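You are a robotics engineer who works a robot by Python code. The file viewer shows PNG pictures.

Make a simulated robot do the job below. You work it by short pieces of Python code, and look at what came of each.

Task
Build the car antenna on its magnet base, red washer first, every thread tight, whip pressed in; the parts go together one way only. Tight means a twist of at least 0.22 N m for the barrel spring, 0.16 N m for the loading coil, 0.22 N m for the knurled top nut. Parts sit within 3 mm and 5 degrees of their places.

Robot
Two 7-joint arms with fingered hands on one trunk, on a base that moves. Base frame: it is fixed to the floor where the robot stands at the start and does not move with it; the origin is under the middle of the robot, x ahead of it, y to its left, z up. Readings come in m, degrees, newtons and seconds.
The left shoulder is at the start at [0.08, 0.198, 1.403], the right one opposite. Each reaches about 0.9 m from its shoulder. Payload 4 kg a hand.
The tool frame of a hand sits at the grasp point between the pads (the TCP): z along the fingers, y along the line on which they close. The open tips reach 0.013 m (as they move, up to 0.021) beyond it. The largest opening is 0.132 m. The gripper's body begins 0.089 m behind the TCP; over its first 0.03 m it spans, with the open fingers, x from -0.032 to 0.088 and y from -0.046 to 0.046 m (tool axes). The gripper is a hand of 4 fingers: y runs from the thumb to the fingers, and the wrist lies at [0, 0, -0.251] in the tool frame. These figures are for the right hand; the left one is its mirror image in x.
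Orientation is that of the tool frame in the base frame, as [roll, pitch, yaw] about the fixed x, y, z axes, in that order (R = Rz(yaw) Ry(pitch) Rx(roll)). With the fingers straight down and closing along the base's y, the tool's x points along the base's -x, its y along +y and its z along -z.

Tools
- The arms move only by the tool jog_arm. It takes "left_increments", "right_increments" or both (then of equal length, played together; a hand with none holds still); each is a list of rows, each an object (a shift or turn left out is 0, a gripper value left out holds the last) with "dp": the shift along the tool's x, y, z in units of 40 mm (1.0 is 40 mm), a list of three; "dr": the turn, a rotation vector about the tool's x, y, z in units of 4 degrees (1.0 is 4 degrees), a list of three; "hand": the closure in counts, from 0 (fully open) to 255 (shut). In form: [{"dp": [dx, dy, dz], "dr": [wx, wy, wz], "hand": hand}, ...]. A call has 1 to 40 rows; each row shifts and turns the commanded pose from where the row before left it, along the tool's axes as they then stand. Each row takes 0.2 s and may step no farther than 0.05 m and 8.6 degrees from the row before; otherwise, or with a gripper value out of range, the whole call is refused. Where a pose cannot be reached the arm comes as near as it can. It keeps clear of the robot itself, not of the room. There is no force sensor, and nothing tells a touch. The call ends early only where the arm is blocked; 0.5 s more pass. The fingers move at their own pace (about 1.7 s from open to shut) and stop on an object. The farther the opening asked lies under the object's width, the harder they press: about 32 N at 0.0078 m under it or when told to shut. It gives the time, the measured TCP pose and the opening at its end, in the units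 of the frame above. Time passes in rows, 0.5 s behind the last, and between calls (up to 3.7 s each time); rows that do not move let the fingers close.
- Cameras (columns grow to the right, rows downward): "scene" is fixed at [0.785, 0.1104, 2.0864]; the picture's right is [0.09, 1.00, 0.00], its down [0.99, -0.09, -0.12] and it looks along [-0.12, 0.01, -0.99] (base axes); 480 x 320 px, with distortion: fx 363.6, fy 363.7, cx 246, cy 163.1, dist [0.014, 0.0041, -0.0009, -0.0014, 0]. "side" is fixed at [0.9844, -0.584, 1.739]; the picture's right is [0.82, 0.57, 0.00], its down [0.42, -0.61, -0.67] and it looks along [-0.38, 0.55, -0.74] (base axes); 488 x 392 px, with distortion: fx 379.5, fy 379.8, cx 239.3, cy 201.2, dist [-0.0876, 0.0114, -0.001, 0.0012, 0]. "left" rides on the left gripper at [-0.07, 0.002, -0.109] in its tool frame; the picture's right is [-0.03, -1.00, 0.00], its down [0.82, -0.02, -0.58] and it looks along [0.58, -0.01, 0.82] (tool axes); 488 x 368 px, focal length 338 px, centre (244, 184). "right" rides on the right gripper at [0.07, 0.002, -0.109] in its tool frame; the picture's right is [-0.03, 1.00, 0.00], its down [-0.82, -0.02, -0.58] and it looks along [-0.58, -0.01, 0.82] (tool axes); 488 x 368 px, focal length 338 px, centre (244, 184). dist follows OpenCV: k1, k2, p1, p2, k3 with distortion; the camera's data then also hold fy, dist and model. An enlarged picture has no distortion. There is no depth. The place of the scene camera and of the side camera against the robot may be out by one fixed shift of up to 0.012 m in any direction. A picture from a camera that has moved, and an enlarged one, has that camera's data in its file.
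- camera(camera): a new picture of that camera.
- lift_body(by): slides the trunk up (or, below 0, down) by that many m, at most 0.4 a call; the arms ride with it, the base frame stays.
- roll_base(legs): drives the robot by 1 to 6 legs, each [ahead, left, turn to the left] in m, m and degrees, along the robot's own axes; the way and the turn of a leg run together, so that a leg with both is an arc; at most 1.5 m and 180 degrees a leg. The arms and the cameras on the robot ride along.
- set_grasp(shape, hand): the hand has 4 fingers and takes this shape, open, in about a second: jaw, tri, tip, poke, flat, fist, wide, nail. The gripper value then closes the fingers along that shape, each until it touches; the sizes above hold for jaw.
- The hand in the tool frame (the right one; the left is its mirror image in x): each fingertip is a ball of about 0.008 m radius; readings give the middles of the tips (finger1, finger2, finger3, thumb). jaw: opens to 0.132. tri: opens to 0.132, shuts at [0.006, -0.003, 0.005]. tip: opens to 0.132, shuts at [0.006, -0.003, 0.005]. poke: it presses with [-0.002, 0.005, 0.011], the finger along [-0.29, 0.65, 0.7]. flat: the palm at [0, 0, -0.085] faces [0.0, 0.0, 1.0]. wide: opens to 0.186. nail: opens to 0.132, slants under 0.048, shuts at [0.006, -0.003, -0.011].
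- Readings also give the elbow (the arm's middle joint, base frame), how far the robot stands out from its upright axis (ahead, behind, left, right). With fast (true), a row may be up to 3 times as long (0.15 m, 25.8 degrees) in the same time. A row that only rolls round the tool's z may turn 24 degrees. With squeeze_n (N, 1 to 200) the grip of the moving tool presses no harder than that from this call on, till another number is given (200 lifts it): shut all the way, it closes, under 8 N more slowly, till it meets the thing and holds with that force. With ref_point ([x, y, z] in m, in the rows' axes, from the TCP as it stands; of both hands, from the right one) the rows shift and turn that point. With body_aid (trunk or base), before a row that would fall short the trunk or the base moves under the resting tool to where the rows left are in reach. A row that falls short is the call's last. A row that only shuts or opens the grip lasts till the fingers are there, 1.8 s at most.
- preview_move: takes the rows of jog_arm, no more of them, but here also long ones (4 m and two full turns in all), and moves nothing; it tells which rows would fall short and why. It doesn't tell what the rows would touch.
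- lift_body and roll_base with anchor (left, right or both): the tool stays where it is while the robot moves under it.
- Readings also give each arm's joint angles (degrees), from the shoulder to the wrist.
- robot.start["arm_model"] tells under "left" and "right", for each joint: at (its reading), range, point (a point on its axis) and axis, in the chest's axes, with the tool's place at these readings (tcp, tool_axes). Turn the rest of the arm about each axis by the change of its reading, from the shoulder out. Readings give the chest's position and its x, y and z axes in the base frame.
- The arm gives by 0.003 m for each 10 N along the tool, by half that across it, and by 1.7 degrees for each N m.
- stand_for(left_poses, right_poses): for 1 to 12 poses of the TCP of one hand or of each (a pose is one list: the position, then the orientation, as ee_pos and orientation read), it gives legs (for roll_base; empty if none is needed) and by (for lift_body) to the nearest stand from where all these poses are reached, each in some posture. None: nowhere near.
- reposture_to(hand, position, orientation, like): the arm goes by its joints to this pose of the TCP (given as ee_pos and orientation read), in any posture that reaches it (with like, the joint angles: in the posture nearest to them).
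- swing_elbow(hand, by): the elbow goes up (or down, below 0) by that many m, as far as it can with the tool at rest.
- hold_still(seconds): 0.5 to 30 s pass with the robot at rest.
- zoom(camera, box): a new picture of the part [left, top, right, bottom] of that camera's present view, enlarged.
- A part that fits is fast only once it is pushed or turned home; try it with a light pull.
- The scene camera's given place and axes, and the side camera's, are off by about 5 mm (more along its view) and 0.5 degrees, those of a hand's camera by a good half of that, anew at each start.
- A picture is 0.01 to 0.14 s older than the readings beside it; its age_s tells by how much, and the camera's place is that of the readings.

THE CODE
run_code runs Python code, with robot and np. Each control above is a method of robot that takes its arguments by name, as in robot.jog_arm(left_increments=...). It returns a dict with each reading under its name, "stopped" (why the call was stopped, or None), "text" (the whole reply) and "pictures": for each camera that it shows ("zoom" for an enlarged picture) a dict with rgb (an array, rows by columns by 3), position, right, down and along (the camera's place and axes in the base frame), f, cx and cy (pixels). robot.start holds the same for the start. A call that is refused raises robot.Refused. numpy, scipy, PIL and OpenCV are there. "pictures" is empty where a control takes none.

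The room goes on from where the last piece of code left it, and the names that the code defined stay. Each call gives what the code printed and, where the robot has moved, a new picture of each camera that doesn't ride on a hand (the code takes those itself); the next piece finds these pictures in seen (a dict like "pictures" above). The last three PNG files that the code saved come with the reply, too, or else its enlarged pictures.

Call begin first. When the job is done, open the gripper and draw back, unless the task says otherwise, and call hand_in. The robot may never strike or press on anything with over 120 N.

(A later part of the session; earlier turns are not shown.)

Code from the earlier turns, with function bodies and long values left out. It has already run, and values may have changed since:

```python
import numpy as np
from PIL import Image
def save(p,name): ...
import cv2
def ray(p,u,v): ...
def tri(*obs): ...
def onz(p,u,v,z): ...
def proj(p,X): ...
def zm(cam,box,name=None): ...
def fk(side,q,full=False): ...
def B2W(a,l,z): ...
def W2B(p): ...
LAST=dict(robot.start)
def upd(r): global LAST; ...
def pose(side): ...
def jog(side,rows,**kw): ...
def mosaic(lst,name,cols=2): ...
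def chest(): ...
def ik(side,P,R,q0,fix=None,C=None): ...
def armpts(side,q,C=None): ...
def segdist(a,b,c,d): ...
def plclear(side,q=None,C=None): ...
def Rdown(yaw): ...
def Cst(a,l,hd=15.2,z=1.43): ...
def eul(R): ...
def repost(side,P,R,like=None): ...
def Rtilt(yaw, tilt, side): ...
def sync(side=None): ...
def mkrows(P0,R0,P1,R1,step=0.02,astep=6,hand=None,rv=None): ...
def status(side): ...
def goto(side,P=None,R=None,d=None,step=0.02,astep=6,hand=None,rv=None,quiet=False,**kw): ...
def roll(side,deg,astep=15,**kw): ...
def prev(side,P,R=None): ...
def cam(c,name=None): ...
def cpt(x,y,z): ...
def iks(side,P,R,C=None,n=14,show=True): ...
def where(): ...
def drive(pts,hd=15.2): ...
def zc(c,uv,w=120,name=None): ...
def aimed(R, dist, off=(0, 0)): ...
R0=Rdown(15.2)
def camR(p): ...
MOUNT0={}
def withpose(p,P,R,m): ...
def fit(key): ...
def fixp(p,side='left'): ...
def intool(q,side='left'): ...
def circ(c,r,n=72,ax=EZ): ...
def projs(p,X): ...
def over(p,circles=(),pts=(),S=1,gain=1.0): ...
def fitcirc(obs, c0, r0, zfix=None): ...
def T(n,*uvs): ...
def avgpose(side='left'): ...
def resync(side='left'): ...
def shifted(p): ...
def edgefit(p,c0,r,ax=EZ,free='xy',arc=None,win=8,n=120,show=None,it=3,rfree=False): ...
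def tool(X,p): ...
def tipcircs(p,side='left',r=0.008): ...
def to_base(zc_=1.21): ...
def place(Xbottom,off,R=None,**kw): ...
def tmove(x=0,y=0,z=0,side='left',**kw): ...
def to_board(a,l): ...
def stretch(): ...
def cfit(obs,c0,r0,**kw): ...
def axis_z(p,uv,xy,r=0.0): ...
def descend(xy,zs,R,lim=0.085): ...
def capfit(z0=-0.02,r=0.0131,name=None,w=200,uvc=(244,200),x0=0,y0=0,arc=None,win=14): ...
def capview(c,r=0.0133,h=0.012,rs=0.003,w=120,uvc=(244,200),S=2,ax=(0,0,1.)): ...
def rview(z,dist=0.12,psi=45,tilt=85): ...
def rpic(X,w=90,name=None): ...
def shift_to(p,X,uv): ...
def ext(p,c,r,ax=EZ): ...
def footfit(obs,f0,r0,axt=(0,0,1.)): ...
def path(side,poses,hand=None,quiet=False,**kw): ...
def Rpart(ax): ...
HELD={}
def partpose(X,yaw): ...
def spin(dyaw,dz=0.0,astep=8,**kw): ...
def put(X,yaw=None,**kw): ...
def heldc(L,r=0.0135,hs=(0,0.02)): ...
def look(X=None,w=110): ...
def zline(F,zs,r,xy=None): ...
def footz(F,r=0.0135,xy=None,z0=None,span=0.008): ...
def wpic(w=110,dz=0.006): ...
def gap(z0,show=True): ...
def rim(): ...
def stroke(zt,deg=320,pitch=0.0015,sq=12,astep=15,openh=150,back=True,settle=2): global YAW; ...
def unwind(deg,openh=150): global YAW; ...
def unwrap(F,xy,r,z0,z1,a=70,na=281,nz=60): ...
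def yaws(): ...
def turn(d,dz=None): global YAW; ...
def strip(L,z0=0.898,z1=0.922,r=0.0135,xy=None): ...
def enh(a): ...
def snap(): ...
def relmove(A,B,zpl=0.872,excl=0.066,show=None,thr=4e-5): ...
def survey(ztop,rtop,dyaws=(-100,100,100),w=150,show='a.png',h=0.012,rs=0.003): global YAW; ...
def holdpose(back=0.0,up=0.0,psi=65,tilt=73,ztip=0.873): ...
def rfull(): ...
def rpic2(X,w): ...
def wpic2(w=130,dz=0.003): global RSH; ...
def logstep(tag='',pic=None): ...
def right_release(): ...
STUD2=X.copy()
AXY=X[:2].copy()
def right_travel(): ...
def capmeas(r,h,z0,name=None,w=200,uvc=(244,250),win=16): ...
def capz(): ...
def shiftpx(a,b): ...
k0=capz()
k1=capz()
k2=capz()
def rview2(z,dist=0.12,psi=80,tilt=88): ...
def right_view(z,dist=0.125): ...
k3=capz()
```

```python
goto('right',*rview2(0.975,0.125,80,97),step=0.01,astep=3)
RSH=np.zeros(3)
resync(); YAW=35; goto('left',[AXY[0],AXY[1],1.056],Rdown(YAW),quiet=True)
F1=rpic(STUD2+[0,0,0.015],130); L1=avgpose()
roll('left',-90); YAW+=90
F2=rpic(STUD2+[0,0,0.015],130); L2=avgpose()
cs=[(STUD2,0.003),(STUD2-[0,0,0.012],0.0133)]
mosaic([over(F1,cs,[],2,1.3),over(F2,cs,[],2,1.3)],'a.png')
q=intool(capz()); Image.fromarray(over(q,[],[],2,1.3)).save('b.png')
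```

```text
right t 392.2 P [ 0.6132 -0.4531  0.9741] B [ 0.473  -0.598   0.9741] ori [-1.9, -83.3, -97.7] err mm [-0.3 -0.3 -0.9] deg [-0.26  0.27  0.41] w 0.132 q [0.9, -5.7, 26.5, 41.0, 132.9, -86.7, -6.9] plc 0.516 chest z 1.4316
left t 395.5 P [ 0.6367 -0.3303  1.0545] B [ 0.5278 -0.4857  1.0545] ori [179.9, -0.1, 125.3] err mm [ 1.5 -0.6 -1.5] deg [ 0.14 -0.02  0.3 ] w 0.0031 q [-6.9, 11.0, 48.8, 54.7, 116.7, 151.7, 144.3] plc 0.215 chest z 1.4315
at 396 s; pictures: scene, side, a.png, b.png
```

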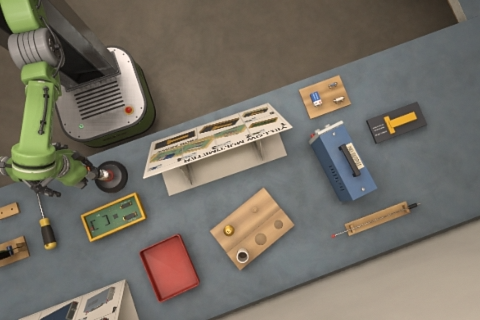

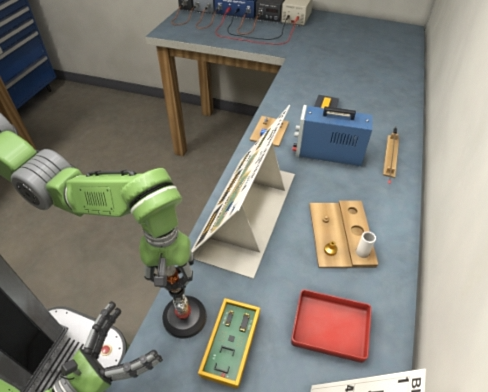

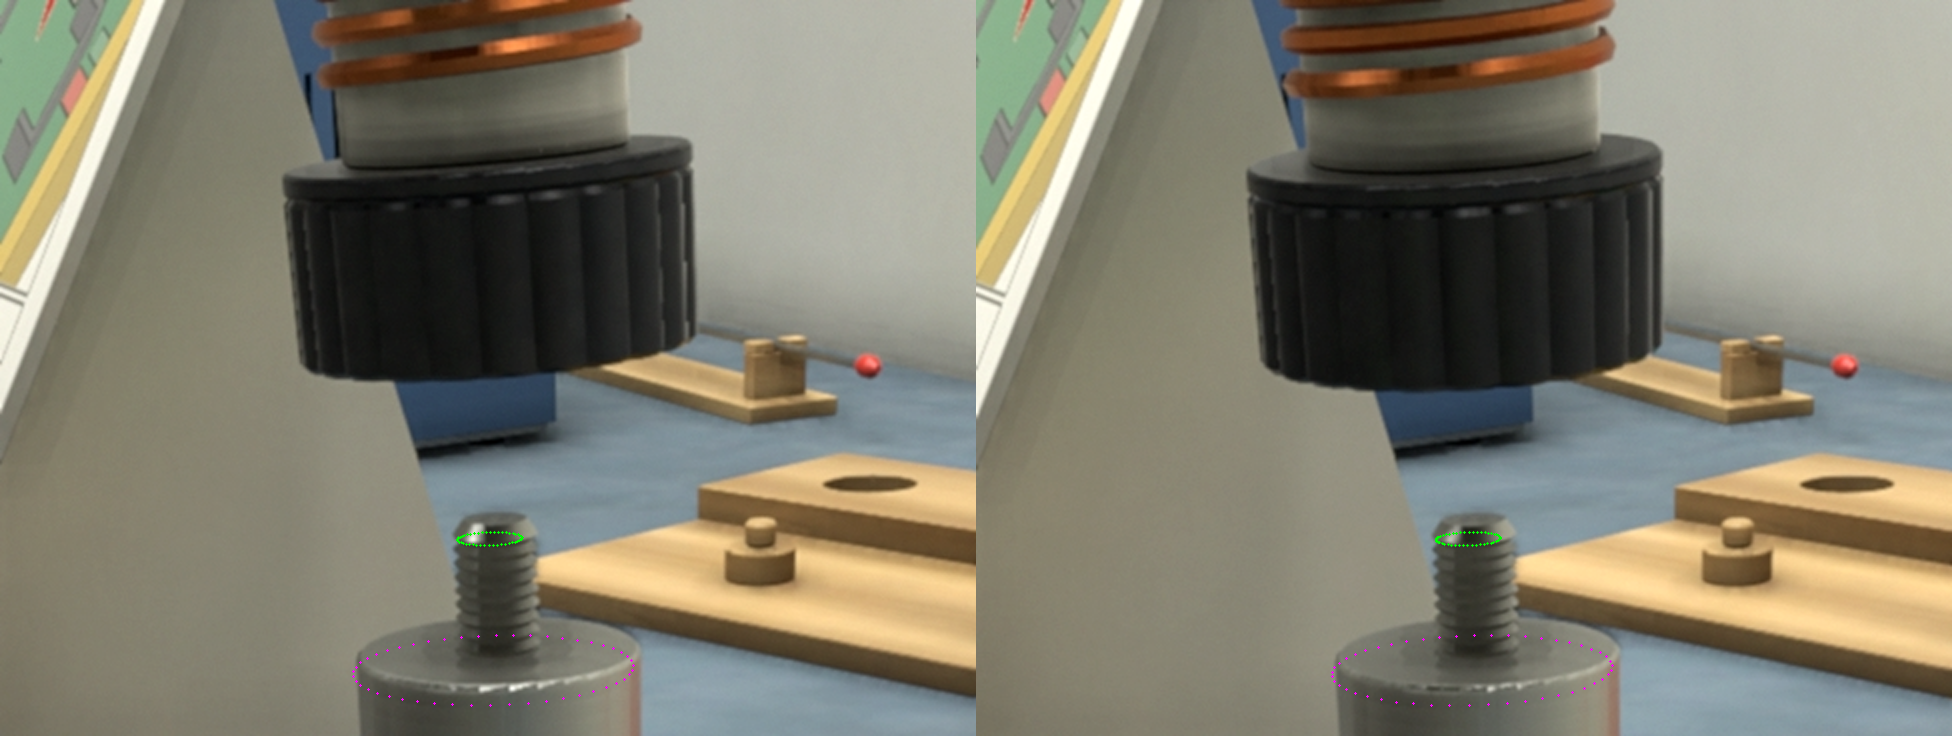

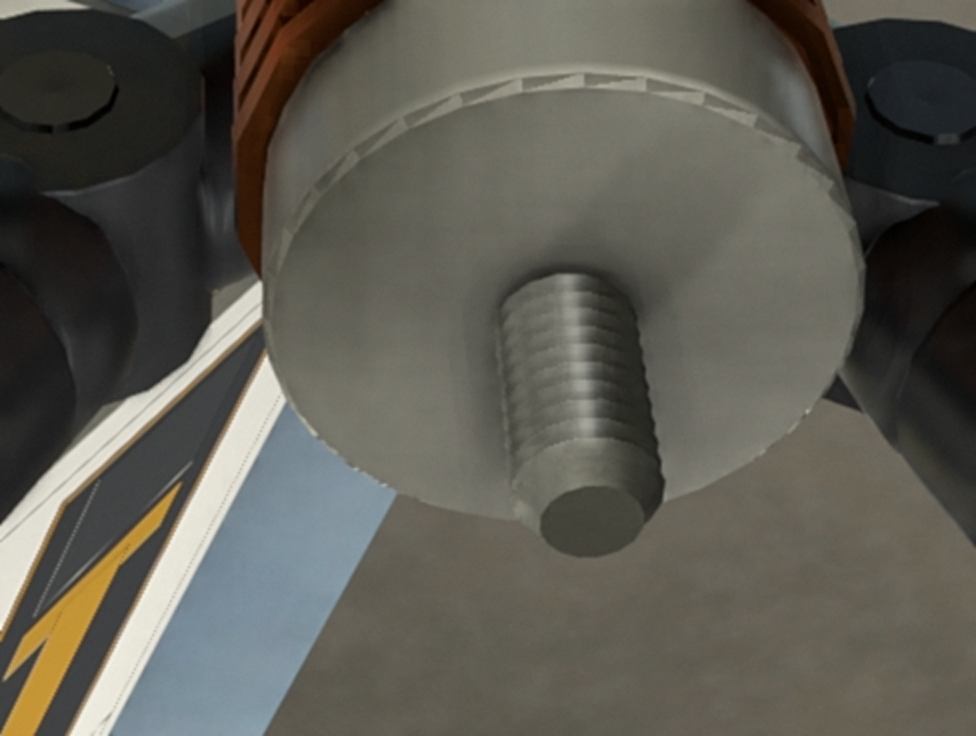

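```python
RSH=RSH+shift_to(F1,STUD2,(496/2,520/2)); print('RSH',RSH*1000)
F1['position']=F1['position']+RSH; F2['position']=F2['position']+RSH
cp_=fitcirc([(q,[(262/2,300/2),(864/2,280/2),(570/2,70/2),(520/2,518/2)])],[0,-0.004,-0.0365],0.0125,-0.0365); print('cap',cp_)
print('stud',onz(q,592/2,521/2,-0.0477)*1000)
ft,e=footfit([(F1,L1,(300/2,697/2,380/2)),(F2,L2,(285/2,686/2,389/2))],[0.0,0.001,0.058],0.018,[0,0.05,1]); print(ft*1000,e)
HELD.update(foot=ft[:3].copy(),ax=ft[:3]-cp_[0][:3]); print(np.degrees(HELD['ax'][:2]/HELD['ax'][2]))
resync(); put(STUD2+[0,0,0.004],35,step=0.004,astep=8)
F1=rpic(STUD2+[0,0,0.012],130); L1=avgpose()
spin(88)
F2=rpic(STUD2+[0,0,0.012],130); L2=avgpose()
mosaic([over(F1,heldc(L1,ft[3],(0,0.016))+[(STUD2,0.003)],[],2,1.3),over(F2,heldc(L2,ft[3],(0,0.016))+[(STUD2,0.003)],[],2,1.3)],'a.png')
for L in(L1,L2): print((L[0]+L[1]@HELD['foot']-STUD2)*1000)
```

```text
RSH [-0.7078 -0.1716 -1.4996]
cap (array([ 0.0002, -0.0049, -0.0365,  0.0129]), array([-0.18, -0.17,  0.19,  0.16,  0.  ]))
stud [  0.4438  -5.4996 -47.7   ]
[ 0.8366 -2.1863 56.9645 17.9214] [ 0.4 -0.1 -2.9  0.1  0.4  2.8]
[0.3623 1.6753]
left t 398.5 P [ 0.6358 -0.3316  1.0458] B [ 0.5266 -0.4867  1.0458] ori [-178.4, 0.3, 35.1] err mm [-1.3  1.5  2. ] deg [-0.03 -0.09  0.1 ] w 0.0031 q [-7.7, 7.3, 62.2, 37.7, 125.9, 138.4, 65.0] plc 0.212 chest z 1.4315
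left t 401.1 P [ 0.6391 -0.3266  1.0441] B [ 0.5311 -0.4827  1.0441] ori [-178.2, 0.3, 123.0] err mm [0.4 1.4 0.3] deg [-0.02  0.14 -0.01] w 0.0031 q [-6.1, 13.0, 46.7, 52.3, 119.5, 149.8, 143.2] plc 0.202 chest z 1.4315
[-0.4738  1.1901  5.977 ]
[-0.4221  0.9035  3.8074]
at 401 s; pictures: scene, side, a.png
```

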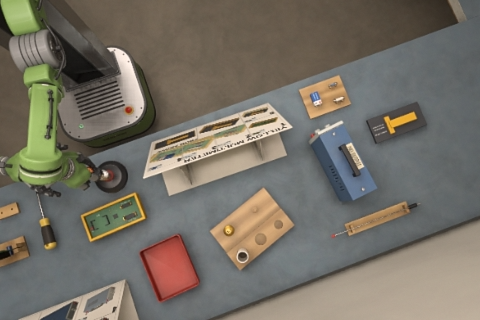

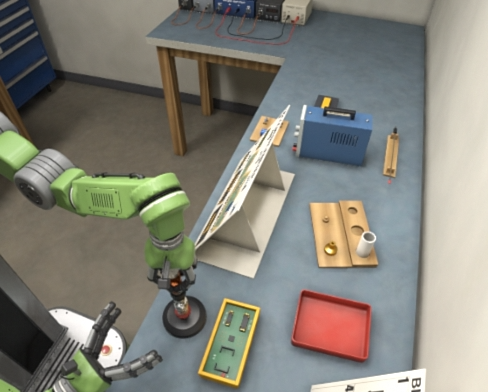

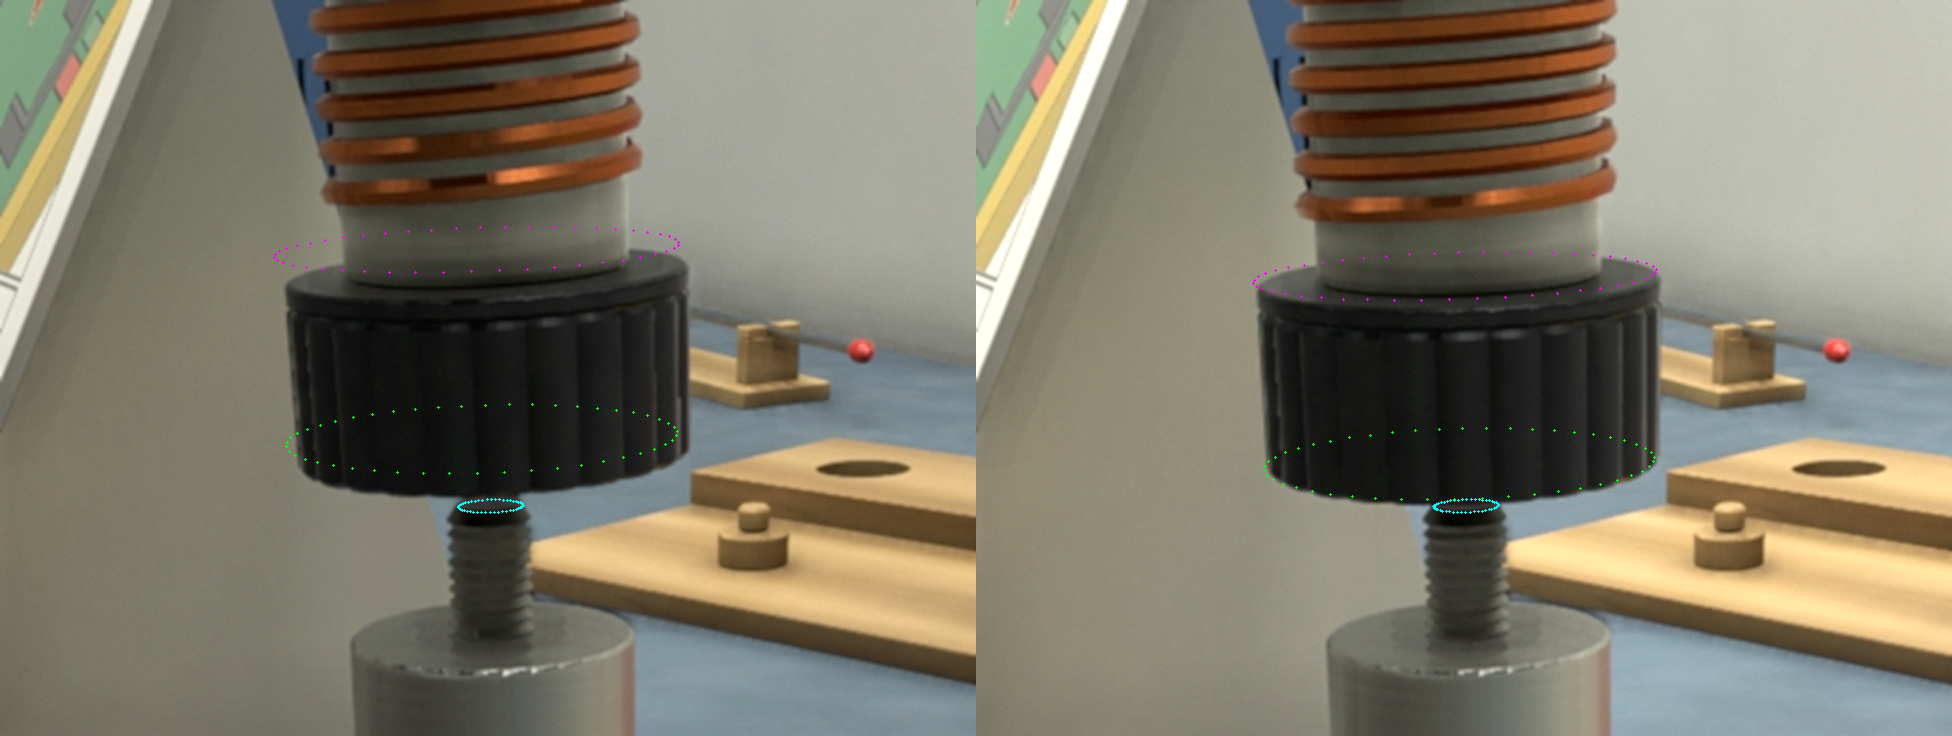

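```python
CAPZ=STUD2[2]-0.012
def spic(w=130,dz=0.012):
    """right picture registered on the spring's cap (front edge and sides)"""
    F=rpic(np.array([AXY[0],AXY[1],CAPZ+dz]),w); return F
def edgez(F,r,z0,span=0.002,a=50): return footz(F,r,AXY,z0,span)
def gap2(zf):
    F=spic(); zc_=edgez(F,0.0133,CAPZ-0.0004,0.0015); z=edgez(F,0.0178,zf,0.0025)
    print('foot over cap mm',round((z-zc_)*1000,2),'cap',round((zc_-CAPZ)*1000,2)); return z,zline(F,[z],0.0178,AXY)
ims=[]; zf=STUD2[2]+0.0038
put(HELD['X']+[0.0003,-0.0005,0],quiet=True)
for dz in [-0.003,-0.0025,-0.002,-0.0015]:
    put(HELD['X']+[0,0,dz],step=0.002,quiet=True); L=avgpose()
    print('foot by arm',np.round((L[0]+L[1]@HELD['foot']-STUD2)*1000,1),LAST['left_width'],shiftpx(k0,capz()))
    zf,im=gap2(zf+dz*0.7); ims.append(im)
mosaic(ims,'a.png',2)
```

```text
foot by arm [-1.   0.2  1.1] 0.0031 (4, 1, 0.27)
foot over cap mm 12.25 cap 0.3
foot by arm [ 0.1 -0.1 -1.5] 0.0031 (32, -10, 0.3)
foot over cap mm 9.75 cap 0.3
foot by arm [-1.5  0.1 -2.9] 0.0031 (30, -10, 0.29)
foot over cap mm 8.75 cap -0.25
foot by arm [-1.  -0.3 -4.5] 0.0031 (3, 2, 0.25)
foot over cap mm 7.4 cap -0.25
at 404 s; pictures: scene, side, a.png
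```

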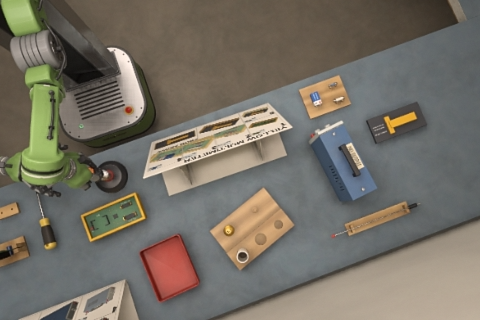

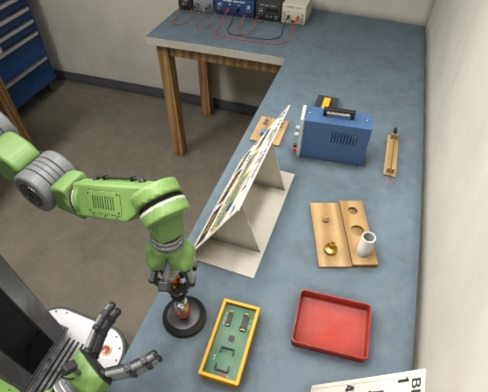

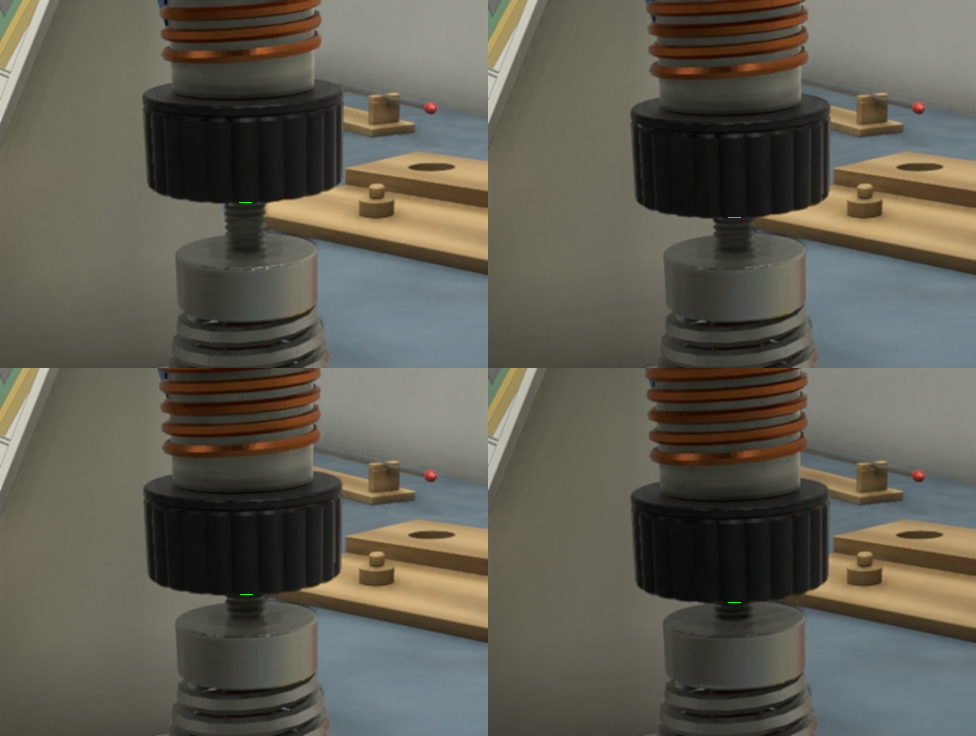

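```python
def gap2(zf):
    F=spic(100,0.004); zc_=edgez(F,0.0133,CAPZ-0.0102,0.0018)+0.010; z=edgez(F,0.0178,zf,0.002)
    print('foot over cap mm',round((z-zc_)*1000,2),'cap',round((zc_-CAPZ)*1000,2)); return z,zline(F,[z],0.0178,AXY)
ims=[]; zf,im=gap2(zf); ims.append(im); k4=capz()
for d in [[0.0005,0,-0.0012],[0,0,-0.0012]]:
    put(HELD['X']+d,step=0.002,quiet=True); L=avgpose()
    print('foot by arm',np.round((L[0]+L[1]@HELD['foot']-STUD2)*1000,1),LAST['left_width'],shiftpx(k4,capz()))
    zf,im=gap2(zf+d[2]*0.5); ims.append(im)
mosaic(ims,'a.png',3)
```

```text
foot over cap mm 6.8 cap 0.3
foot by arm [-1.3  0.4 -6.4] 0.0032 (-1, 5, 0.92)
foot over cap mm 5.25 cap 0.4
foot by arm [-1.2  0.4 -6.5] 0.0032 (-1, 7, 0.92)
foot over cap mm 5.25 cap 0.3
at 405 s; pictures: scene, side, a.png
```

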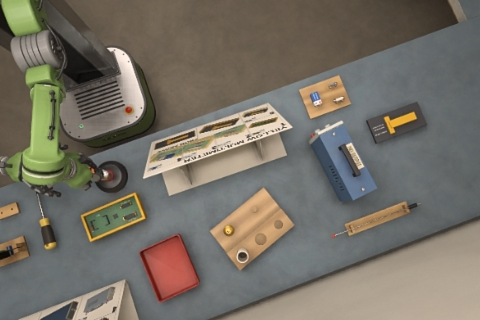

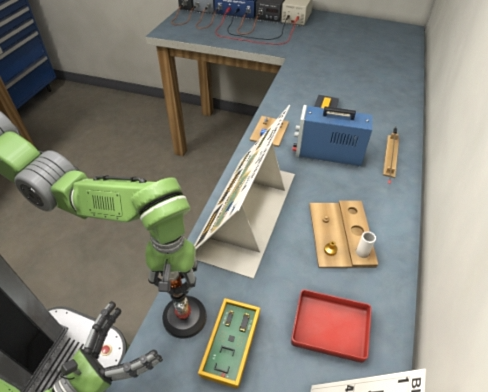

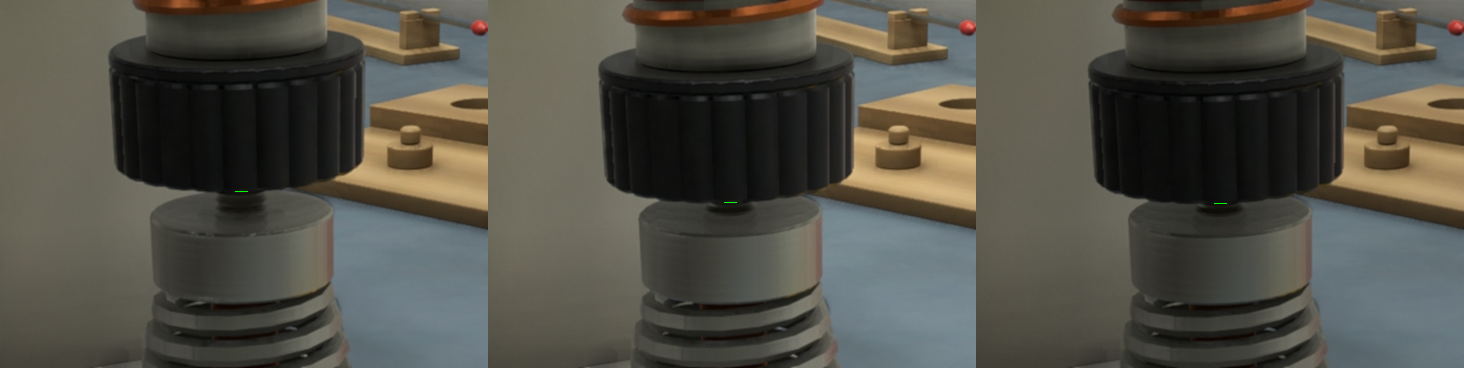

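```python
ims=[]
for d in [100,100,95]:
    if not spin(-d,-0.00125*d/360): break
    zf,im=gap2(zf-0.0003); ims.append(im); print(shiftpx(k4,capz()))
mosaic(ims,'a.png',3)
```

```text
left t 408.1 P [ 0.6377 -0.3321  1.0331] B [ 0.5283 -0.4877  1.0331] ori [-178.2, 0.5, 23.2] err mm [0.6 1.8 1. ] deg [0.06 0.18 0.19] w 0.0035 q [-8.1, 6.7, 61.5, 37.7, 127.3, 135.8, 55.2] plc 0.21 chest z 1.4315
foot over cap mm 4.95 cap 0.3
(0, 5, 0.23)
left t 411.0 P [ 0.6325 -0.3301  1.0332] B [ 0.5238 -0.4844  1.0332] ori [-178.2, 0.5, -77.0] err mm [0.3 0.5 1.5] deg [ 0.16 -0.09 -0.01] w 0.0035 q [-7.2, -0.6, 76.7, 25.6, 136.1, 124.0, -37.9] plc 0.209 chest z 1.4316
foot over cap mm 4.6 cap 0.25
(5, 41, 0.2)
left t 413.7 P [ 0.633  -0.3271  1.0334] B [ 0.5251 -0.4816  1.0334] ori [-178.7, 0.1, -172.0] err mm [-3.  -0.8  2. ] deg [ 0.33  0.31 -0.  ] w 0.0035 q [-5.7, 3.0, 81.1, 14.1, 139.7, 121.2, -132.2] plc 0.199 chest z 1.4265
foot over cap mm 4.3 cap 0.85
(-6, 7, 0.2)
at 414 s; pictures: scene, side, a.png
```

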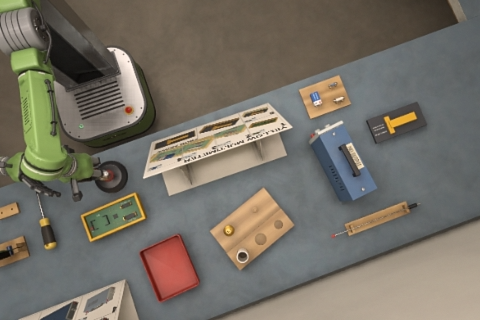

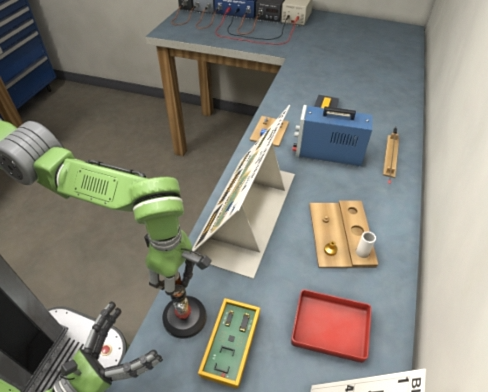

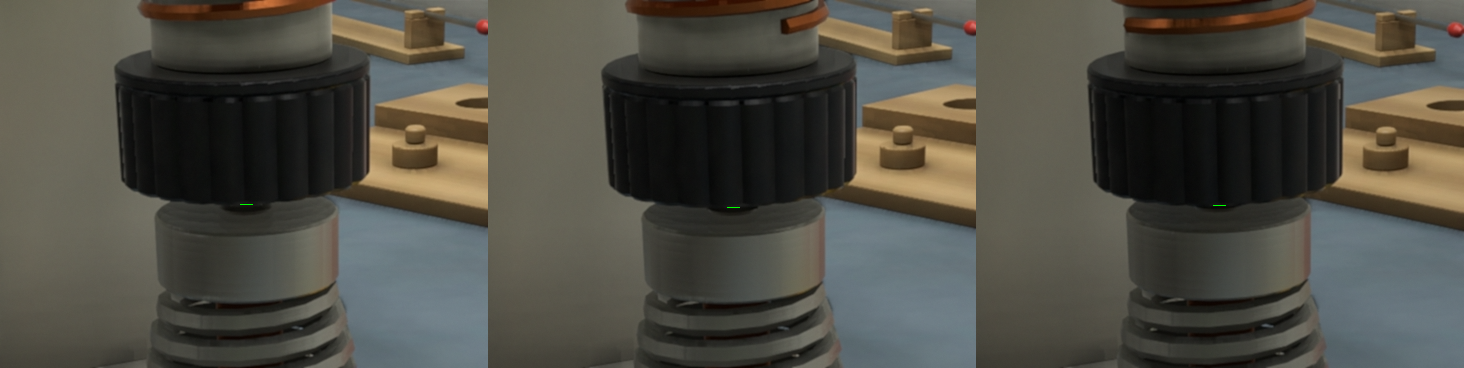

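```python
jog('left',[{'hand':150}]); jog('left',[{}])
zf,im=gap2(zf); YAW=HELD['yaw']; resync()
goto('left',[AXY[0],AXY[1],1.045],Rdown(YAW),step=0.005)
ZT=zf+0.0935+0.0112
V=survey(ZT,0.002,dyaws=(100,100,100),w=100)
mosaic([over(v,[([AXY[0],AXY[1],ZT],0.002),([AXY[0],AXY[1],ZT-0.0112],0.0127)],[],1,1.2) for v in V]+[im],'a.png',2); print(YAW); status('left')
```

```text
foot over cap mm 4.3 cap 0.8
left t 416.0 P [ 0.636  -0.3298  1.0445] B [ 0.5273 -0.485   1.0445] ori [-179.7, 0.2, -172.2] err mm [ 0.8 -0.1 -0.5] deg [-0.27 -0.24 -0.2 ] w 0.0547 q [-6.7, 3.8, 82.3, 13.3, 137.7, 122.9, -132.7] plc 0.21 chest z 1.4265
128
left t 420.3 P [ 0.6362 -0.3275  1.0446] B [ 0.5281 -0.4828  1.0446] ori [179.9, 0.1, 128.2] err mm [ 1.   2.2 -0.4] deg [-0.02 -0.14  0.2 ] w 0.0546 q [-6.7, 15.0, 37.7, 63.4, 112.7, 156.4, 143.0] plc 0.209 chest z 1.4302
at 420 s; pictures: scene, side, a.png
```

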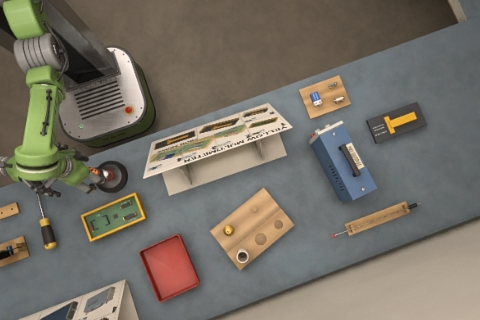

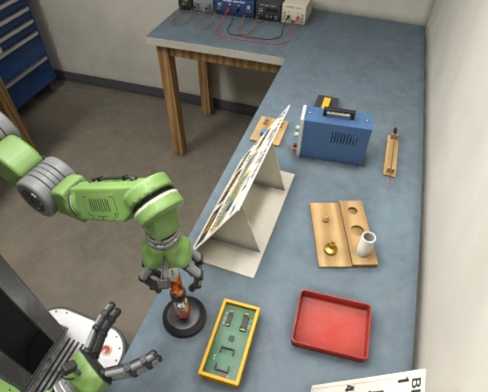

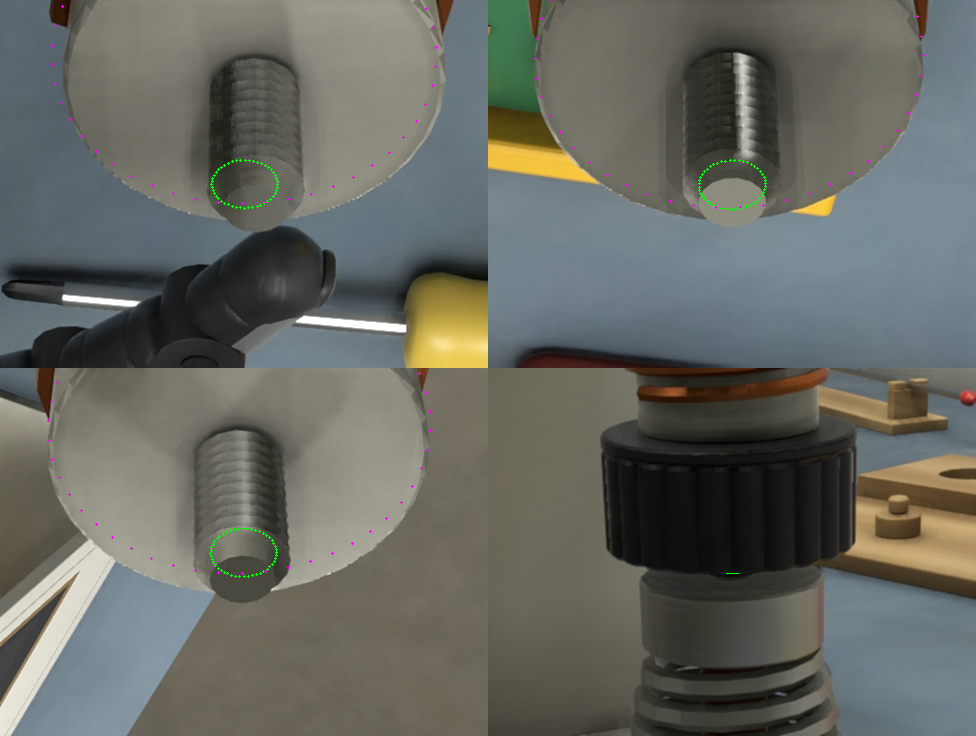

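```python
X,res=tri((V[0],257,207),(V[1],731-488,202),(V[2],243,579-368)); print('coil stud top',X,res); AXY=X[:2].copy(); STUD3=X.copy()
def stroke(zt,deg=300,pitch=0.0015,sq=7,astep=15,openh=160,back=True,settle=2,pre=192):
    global YAW
    resync(); ok=goto('left',[AXY[0],AXY[1],zt],Rdown(YAW),step=0.006,quiet=True)
    if not ok: return False
    jog('left',[{'hand':pre}]); jog('left',[{'hand':255}]+[{}]*settle,squeeze_n=sq); w=LAST['left_width']; t=np.array(LAST['left_fingertips'])[:,1]*1000
    ok=goto('left',d=[0,0,-pitch*deg/360],rv=np.radians([0,0,deg]),astep=astep,quiet=True)
    if not ok: return False
    YAW-=deg; print('grip',w,t,LAST['left_width'],'q7',LAST['left_joint angles'][6],'P',LAST['left_ee_pos'],'ori',LAST['left_orientation'],'cmd yaw',(YAW+180)%360-180)
    if back: unwind(deg,openh)
    return True
ims=[]; YAW=128
for k in range(3):
    if not stroke(zf+0.058,300,0.00125): break
    zf,im=gap2(zf-0.001); ims.append(im)
mosaic(ims,'a.png',3)
```

```text
coil stud top [ 0.6355 -0.3296  1.0826] [0.0005 0.0004 0.0004]
grip 0.0 [ 6.3  8.6 -8.5 -7.5] 0.0 q7 -132.0 P [0.6353, -0.3306, 1.0322] ori [-180.0, 0.0, -172.3] cmd yaw -172
foot over cap mm 3.25 cap 0.9
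grip 0.0015 [ 7.   6.4 -7.2 -7.2] 0.0011 q7 -132.9 P [0.6363, -0.3286, 1.0318] ori [-179.9, -0.1, -172.5] cmd yaw -172
foot over cap mm 2.15 cap 1.3
grip 0.0014 [ 6.8 11.2 -9.2 -6.4] 0.0 q7 -132.2 P [0.6366, -0.329, 1.0314] ori [-179.9, 0.2, -172.1] cmd yaw -172
foot over cap mm 1.1 cap 1.2
at 459 s; pictures: scene, side, a.png
```

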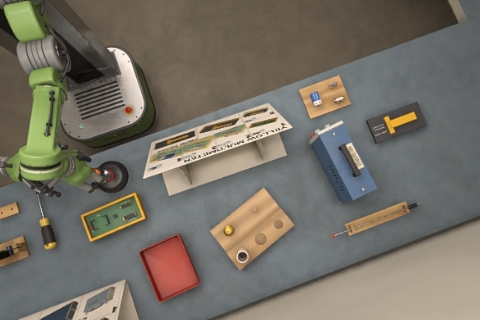

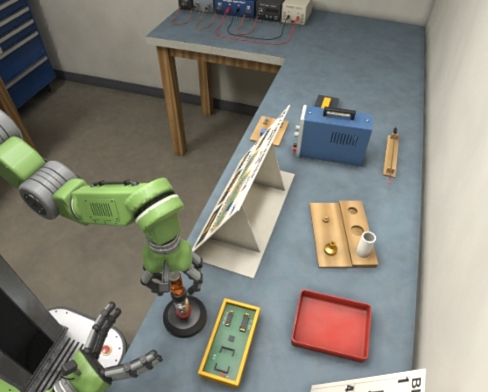

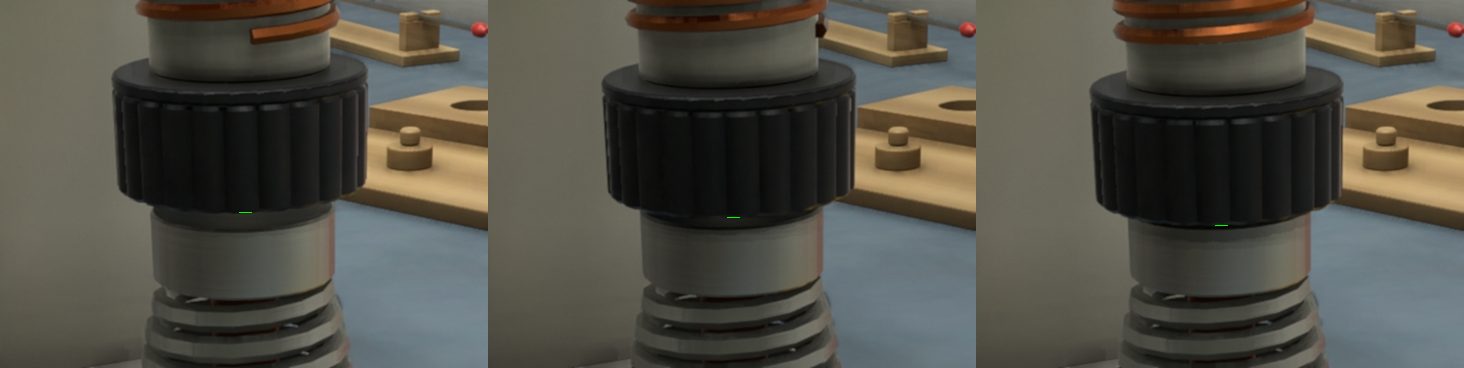

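```python
stroke(zf+0.058,180,0.00125)
zf,im=gap2(zf-0.0006)
def cpic(): return rpic(np.array([AXY[0],AXY[1],CAPZ-0.002]),120)
def cstrip(L): 
    out=[]
    for l in L:
        a=unwrap(l['F'],AXY,0.0178,CAPZ+0.003,CAPZ+0.017,nz=40,na=561); b=unwrap(l['F'],AXY,0.0145,CAPZ-0.024,CAPZ-0.008,nz=50,na=561)
        out+=[np.clip(a*4.0,0,255).astype(np.uint8),np.clip(b*1.6,0,255).astype(np.uint8),np.full((3,561,3),255,np.uint8)]
    return np.vstack(out)
LOG=[]; resync(); goto('left',[AXY[0],AXY[1],zf+0.058],Rdown(YAW),step=0.006,quiet=True)
turn(3,0); logstep('free',cpic)
jog('left',[{'hand':192}]); jog('left',[{'hand':255}]+[{}]*2,squeeze_n=7); logstep('',cpic)
for k in range(5):
    turn(15,-0.00005); logstep('',cpic)
Image.fromarray(cstrip(LOG)).save('a.png'); zf,im=gap2(zf-0.0002); mosaic([im,LOG[-1]['F']['rgb'],LOG[-1]['Lz']['rgb']],'b.png',3)
```

```text
grip 0.001 [  7.3  10.5 -10.5  -6.5] 0.0 q7 -19.9 P [0.6358, -0.3291, 1.0293] ori [-180.0, -0.1, -52.4] cmd yaw -52
foot over cap mm 0.6 cap 1.25
free 125 lag [-0.22 -0.1 ] w 0.049 tips x [-18.8  17.7  18.5 -19.7] y [ 32.3  32.6 -32.8 -32.5] Rtips z [5.3 5. ]
 125 lag [-0.18 -0.1 ] w 0.0024 tips x [-17.6  18.3  18.2 -18.8] y [ 7.5 10.9 -8.5 -4.3] Rtips z [5.3 5. ]
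 110 lag [-0.12 -0.1 ] w 0.0014 tips x [-17.8  17.7  18.1 -18.8] y [ 7.8  9.9 -8.2 -4.3] Rtips z [5.3 5. ]
 95 lag [-0.11  0.  ] w 0.0013 tips x [-17.8  17.7  18.1 -18.8] y [ 7.8  9.9 -8.2 -4.3] Rtips z [5.3 5. ]
 80 lag [-0.32 -0.2 ] w 0.0014 tips x [-17.8  17.4  18.1 -18.8] y [ 7.8  9.  -8.2 -4.3] Rtips z [5.3 5. ]
 65 lag [-0.35 -0.3 ] w 0.0014 tips x [-18.3  17.4  18.1 -18.8] y [ 6.3  9.  -8.2 -4.3] Rtips z [5.3 5. ]
 50 lag [-0.07 -0.1 ] w 0.0013 tips x [-18.3  17.4  18.1 -18.8] y [ 6.3  9.  -8.1 -4.3] Rtips z [5.3 5. ]
foot over cap mm 0.45 cap 1.2
at 478 s; pictures: scene, side, a.png, b.png
```

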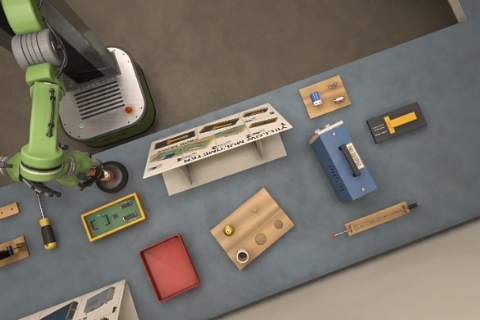

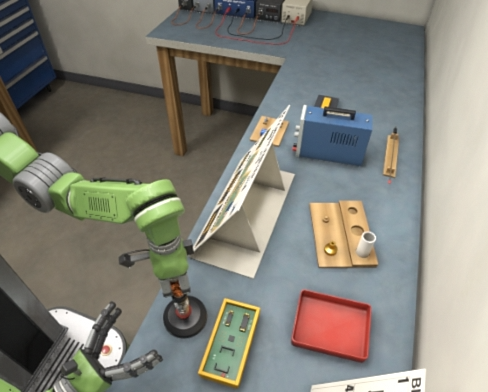

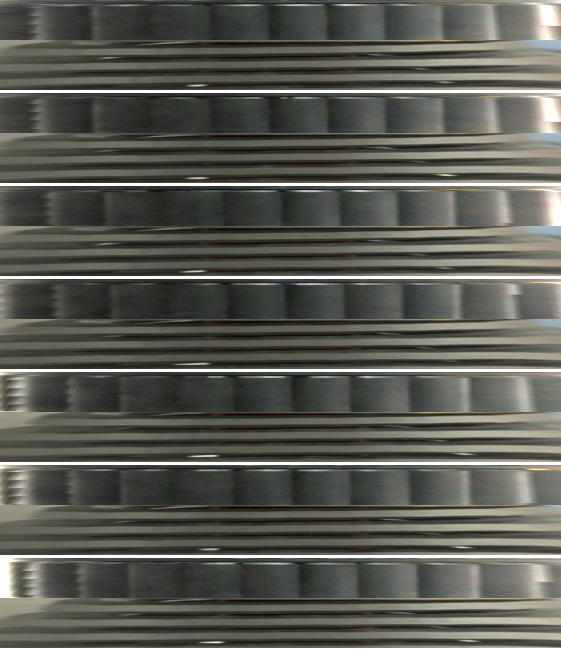

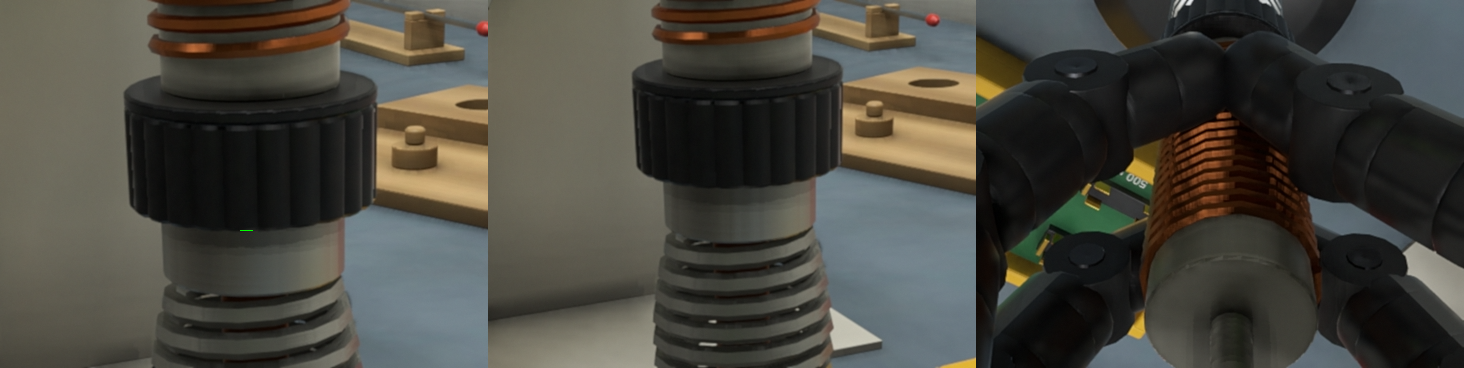

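```python
old=LOG[2:]
for k in range(5):
    turn(10,-0.00003); logstep('',cpic)
Image.fromarray(cstrip(LOG[-6:])).save('a.png')
mosaic([l['F']['rgb'][0:200,120:370] for l in LOG[1:]],'b.png',6)
mosaic([l['Lz']['rgb'][100:368,130:390] for l in LOG[1:]],'c.png',6)
```

```text
40 lag [-0.56 -0.6 ] w 0.0014 tips x [-18.6  17.4  18.4 -18.8] y [ 8.   9.  -8.1 -4.3] Rtips z [5.3 5. ]
 30 lag [-0.35 -0.3 ] w 0.0015 tips x [-18.6  17.3  18.4 -18.5] y [ 8.   6.6 -8.1 -3.9] Rtips z [5.3 5. ]
 20 lag [-0.22 -0.1 ] w 0.001 tips x [-18.6  18.1  18.  -20.2] y [ 8.   6.  -6.5 -3.9] Rtips z [5.3 5. ]
 10 lag [-0.39 -0.2 ] w 0.0009 tips x [-18.6  17.8  17.6 -20.3] y [ 8.   4.6 -7.7 -3. ] Rtips z [5.3 5. ]
 0 lag [-0.1  0. ] w 0.0007 tips x [-18.6  17.4  19.  -20. ] y [ 8.   4.4 -8.7 -3.2] Rtips z [5.3 5. ]
at 482 s; pictures: scene, side, a.png, b.png, c.png
```

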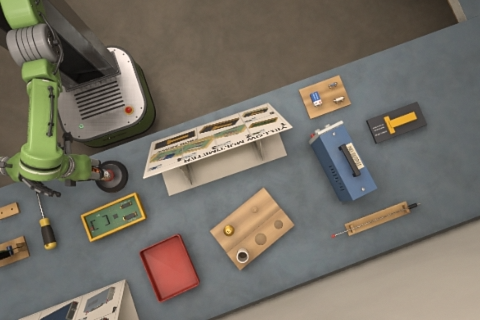

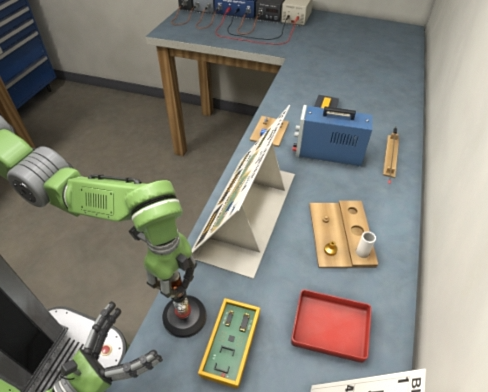

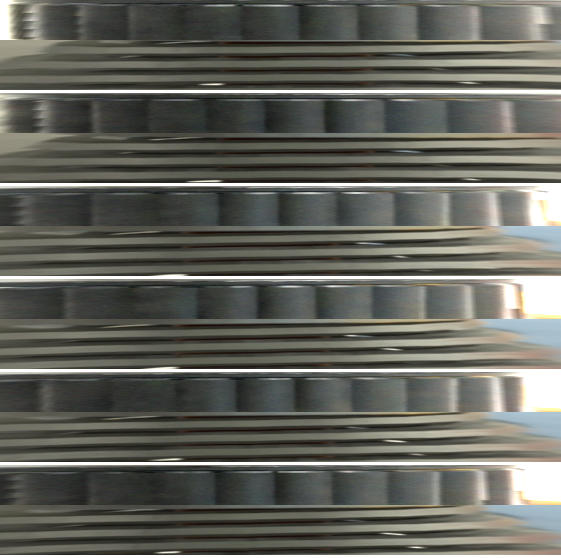

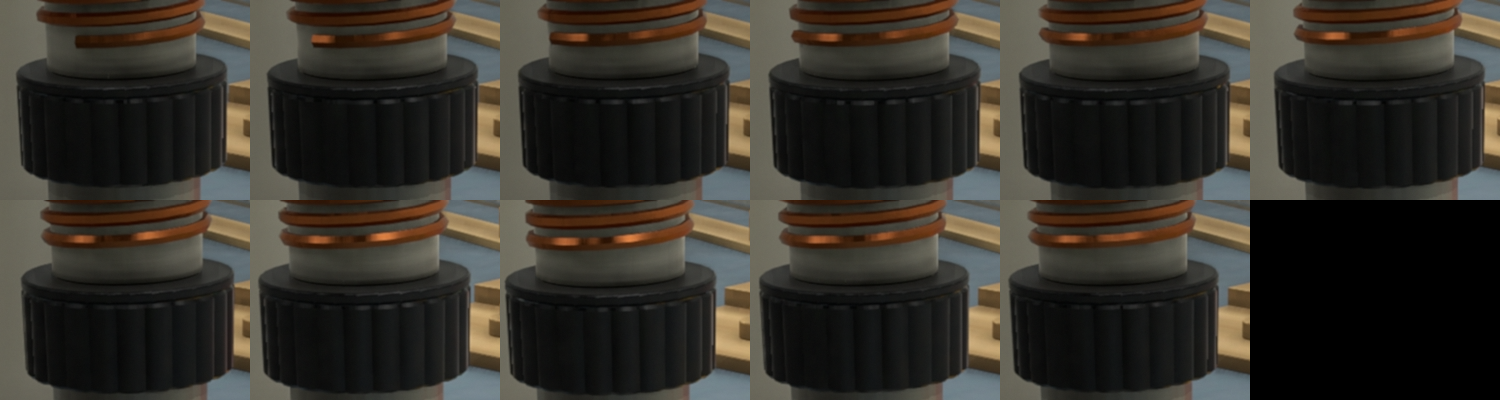

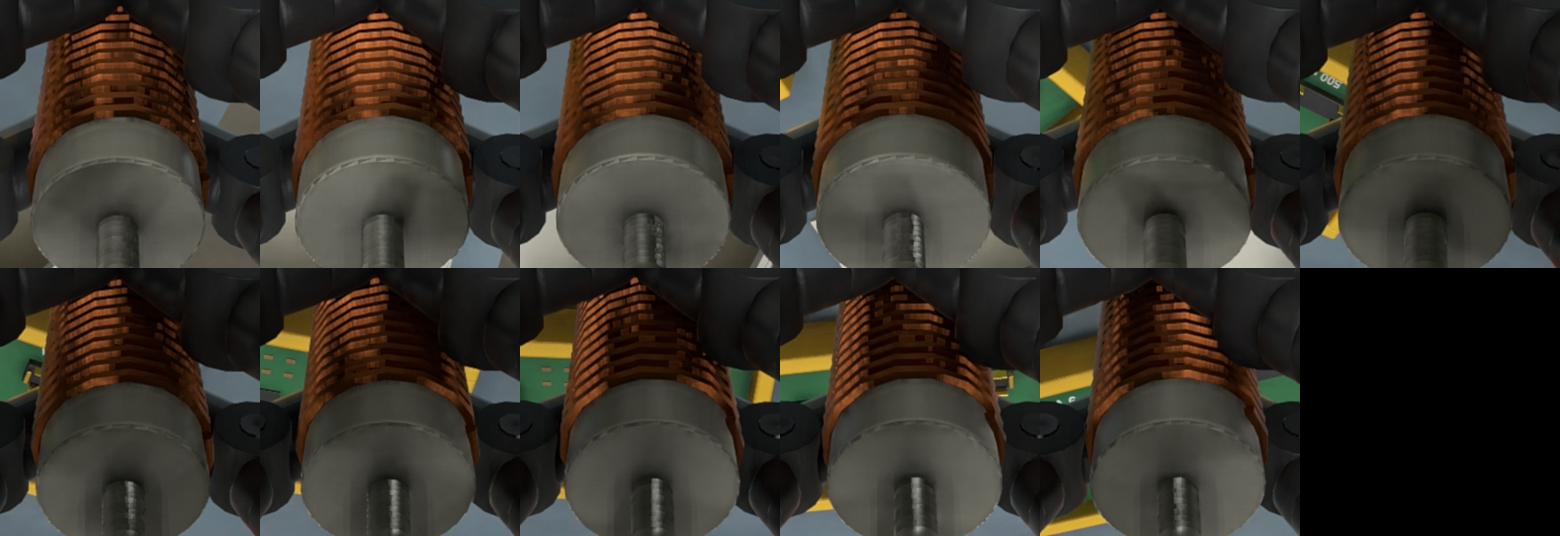

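```python
TILES=[(163,245,326,368),(90,130,253,253),(250,130,413,253),(120,200,283,323),(210,200,373,323),(0,0,163,123)]
def release_gauge(openh=160,show='a.png',excl=0.085,pic=None):
    SA=snap(); ya=yaws()[:2]; Fa=pic() if pic else None
    jog('left',[{'hand':openh}]); jog('left',[{}])
    SB=snap(); yb=yaws()[:2]; Fb=pic() if pic else None
    print('yaw readings',np.round(ya,2),np.round(yb,2),'=> torque',round((np.mean(ya)-np.mean(yb))/1.7,2))
    try: relmove(SA,SB,show=show,excl=excl)
    except Exception as ex: print('no picture fit',ex)
    return Fa,Fb
Fa,Fb=release_gauge(pic=cpic)
Image.fromarray(cstrip([{'F':Fa},{'F':Fb}])).save('b.png')
ZT=CAPZ+0.0945+0.0112
resync(); goto('left',[AXY[0],AXY[1],1.05],Rdown(YAW),step=0.008,quiet=True)
V=survey(ZT,0.002,dyaws=(-60,110),w=100)
mosaic([over(v,[([AXY[0],AXY[1],ZT],0.002),([AXY[0],AXY[1],ZT-0.0112],0.0127)],[],1,1.2) for v in V],'c.png',2); print(YAW)
```

```text
yaw readings [-0.1  0. ] [-0.26 -0.4 ] => torque 0.17
turn deg [ 0.096 -0.131 -0.243] shift mm [0.18 0.09 0.36] n 46 / 77 tiles [0, 3, 4] sd yaw 0.044 => torque 0.143
50
at 488 s; pictures: scene, side, a.png, b.png, c.png
```

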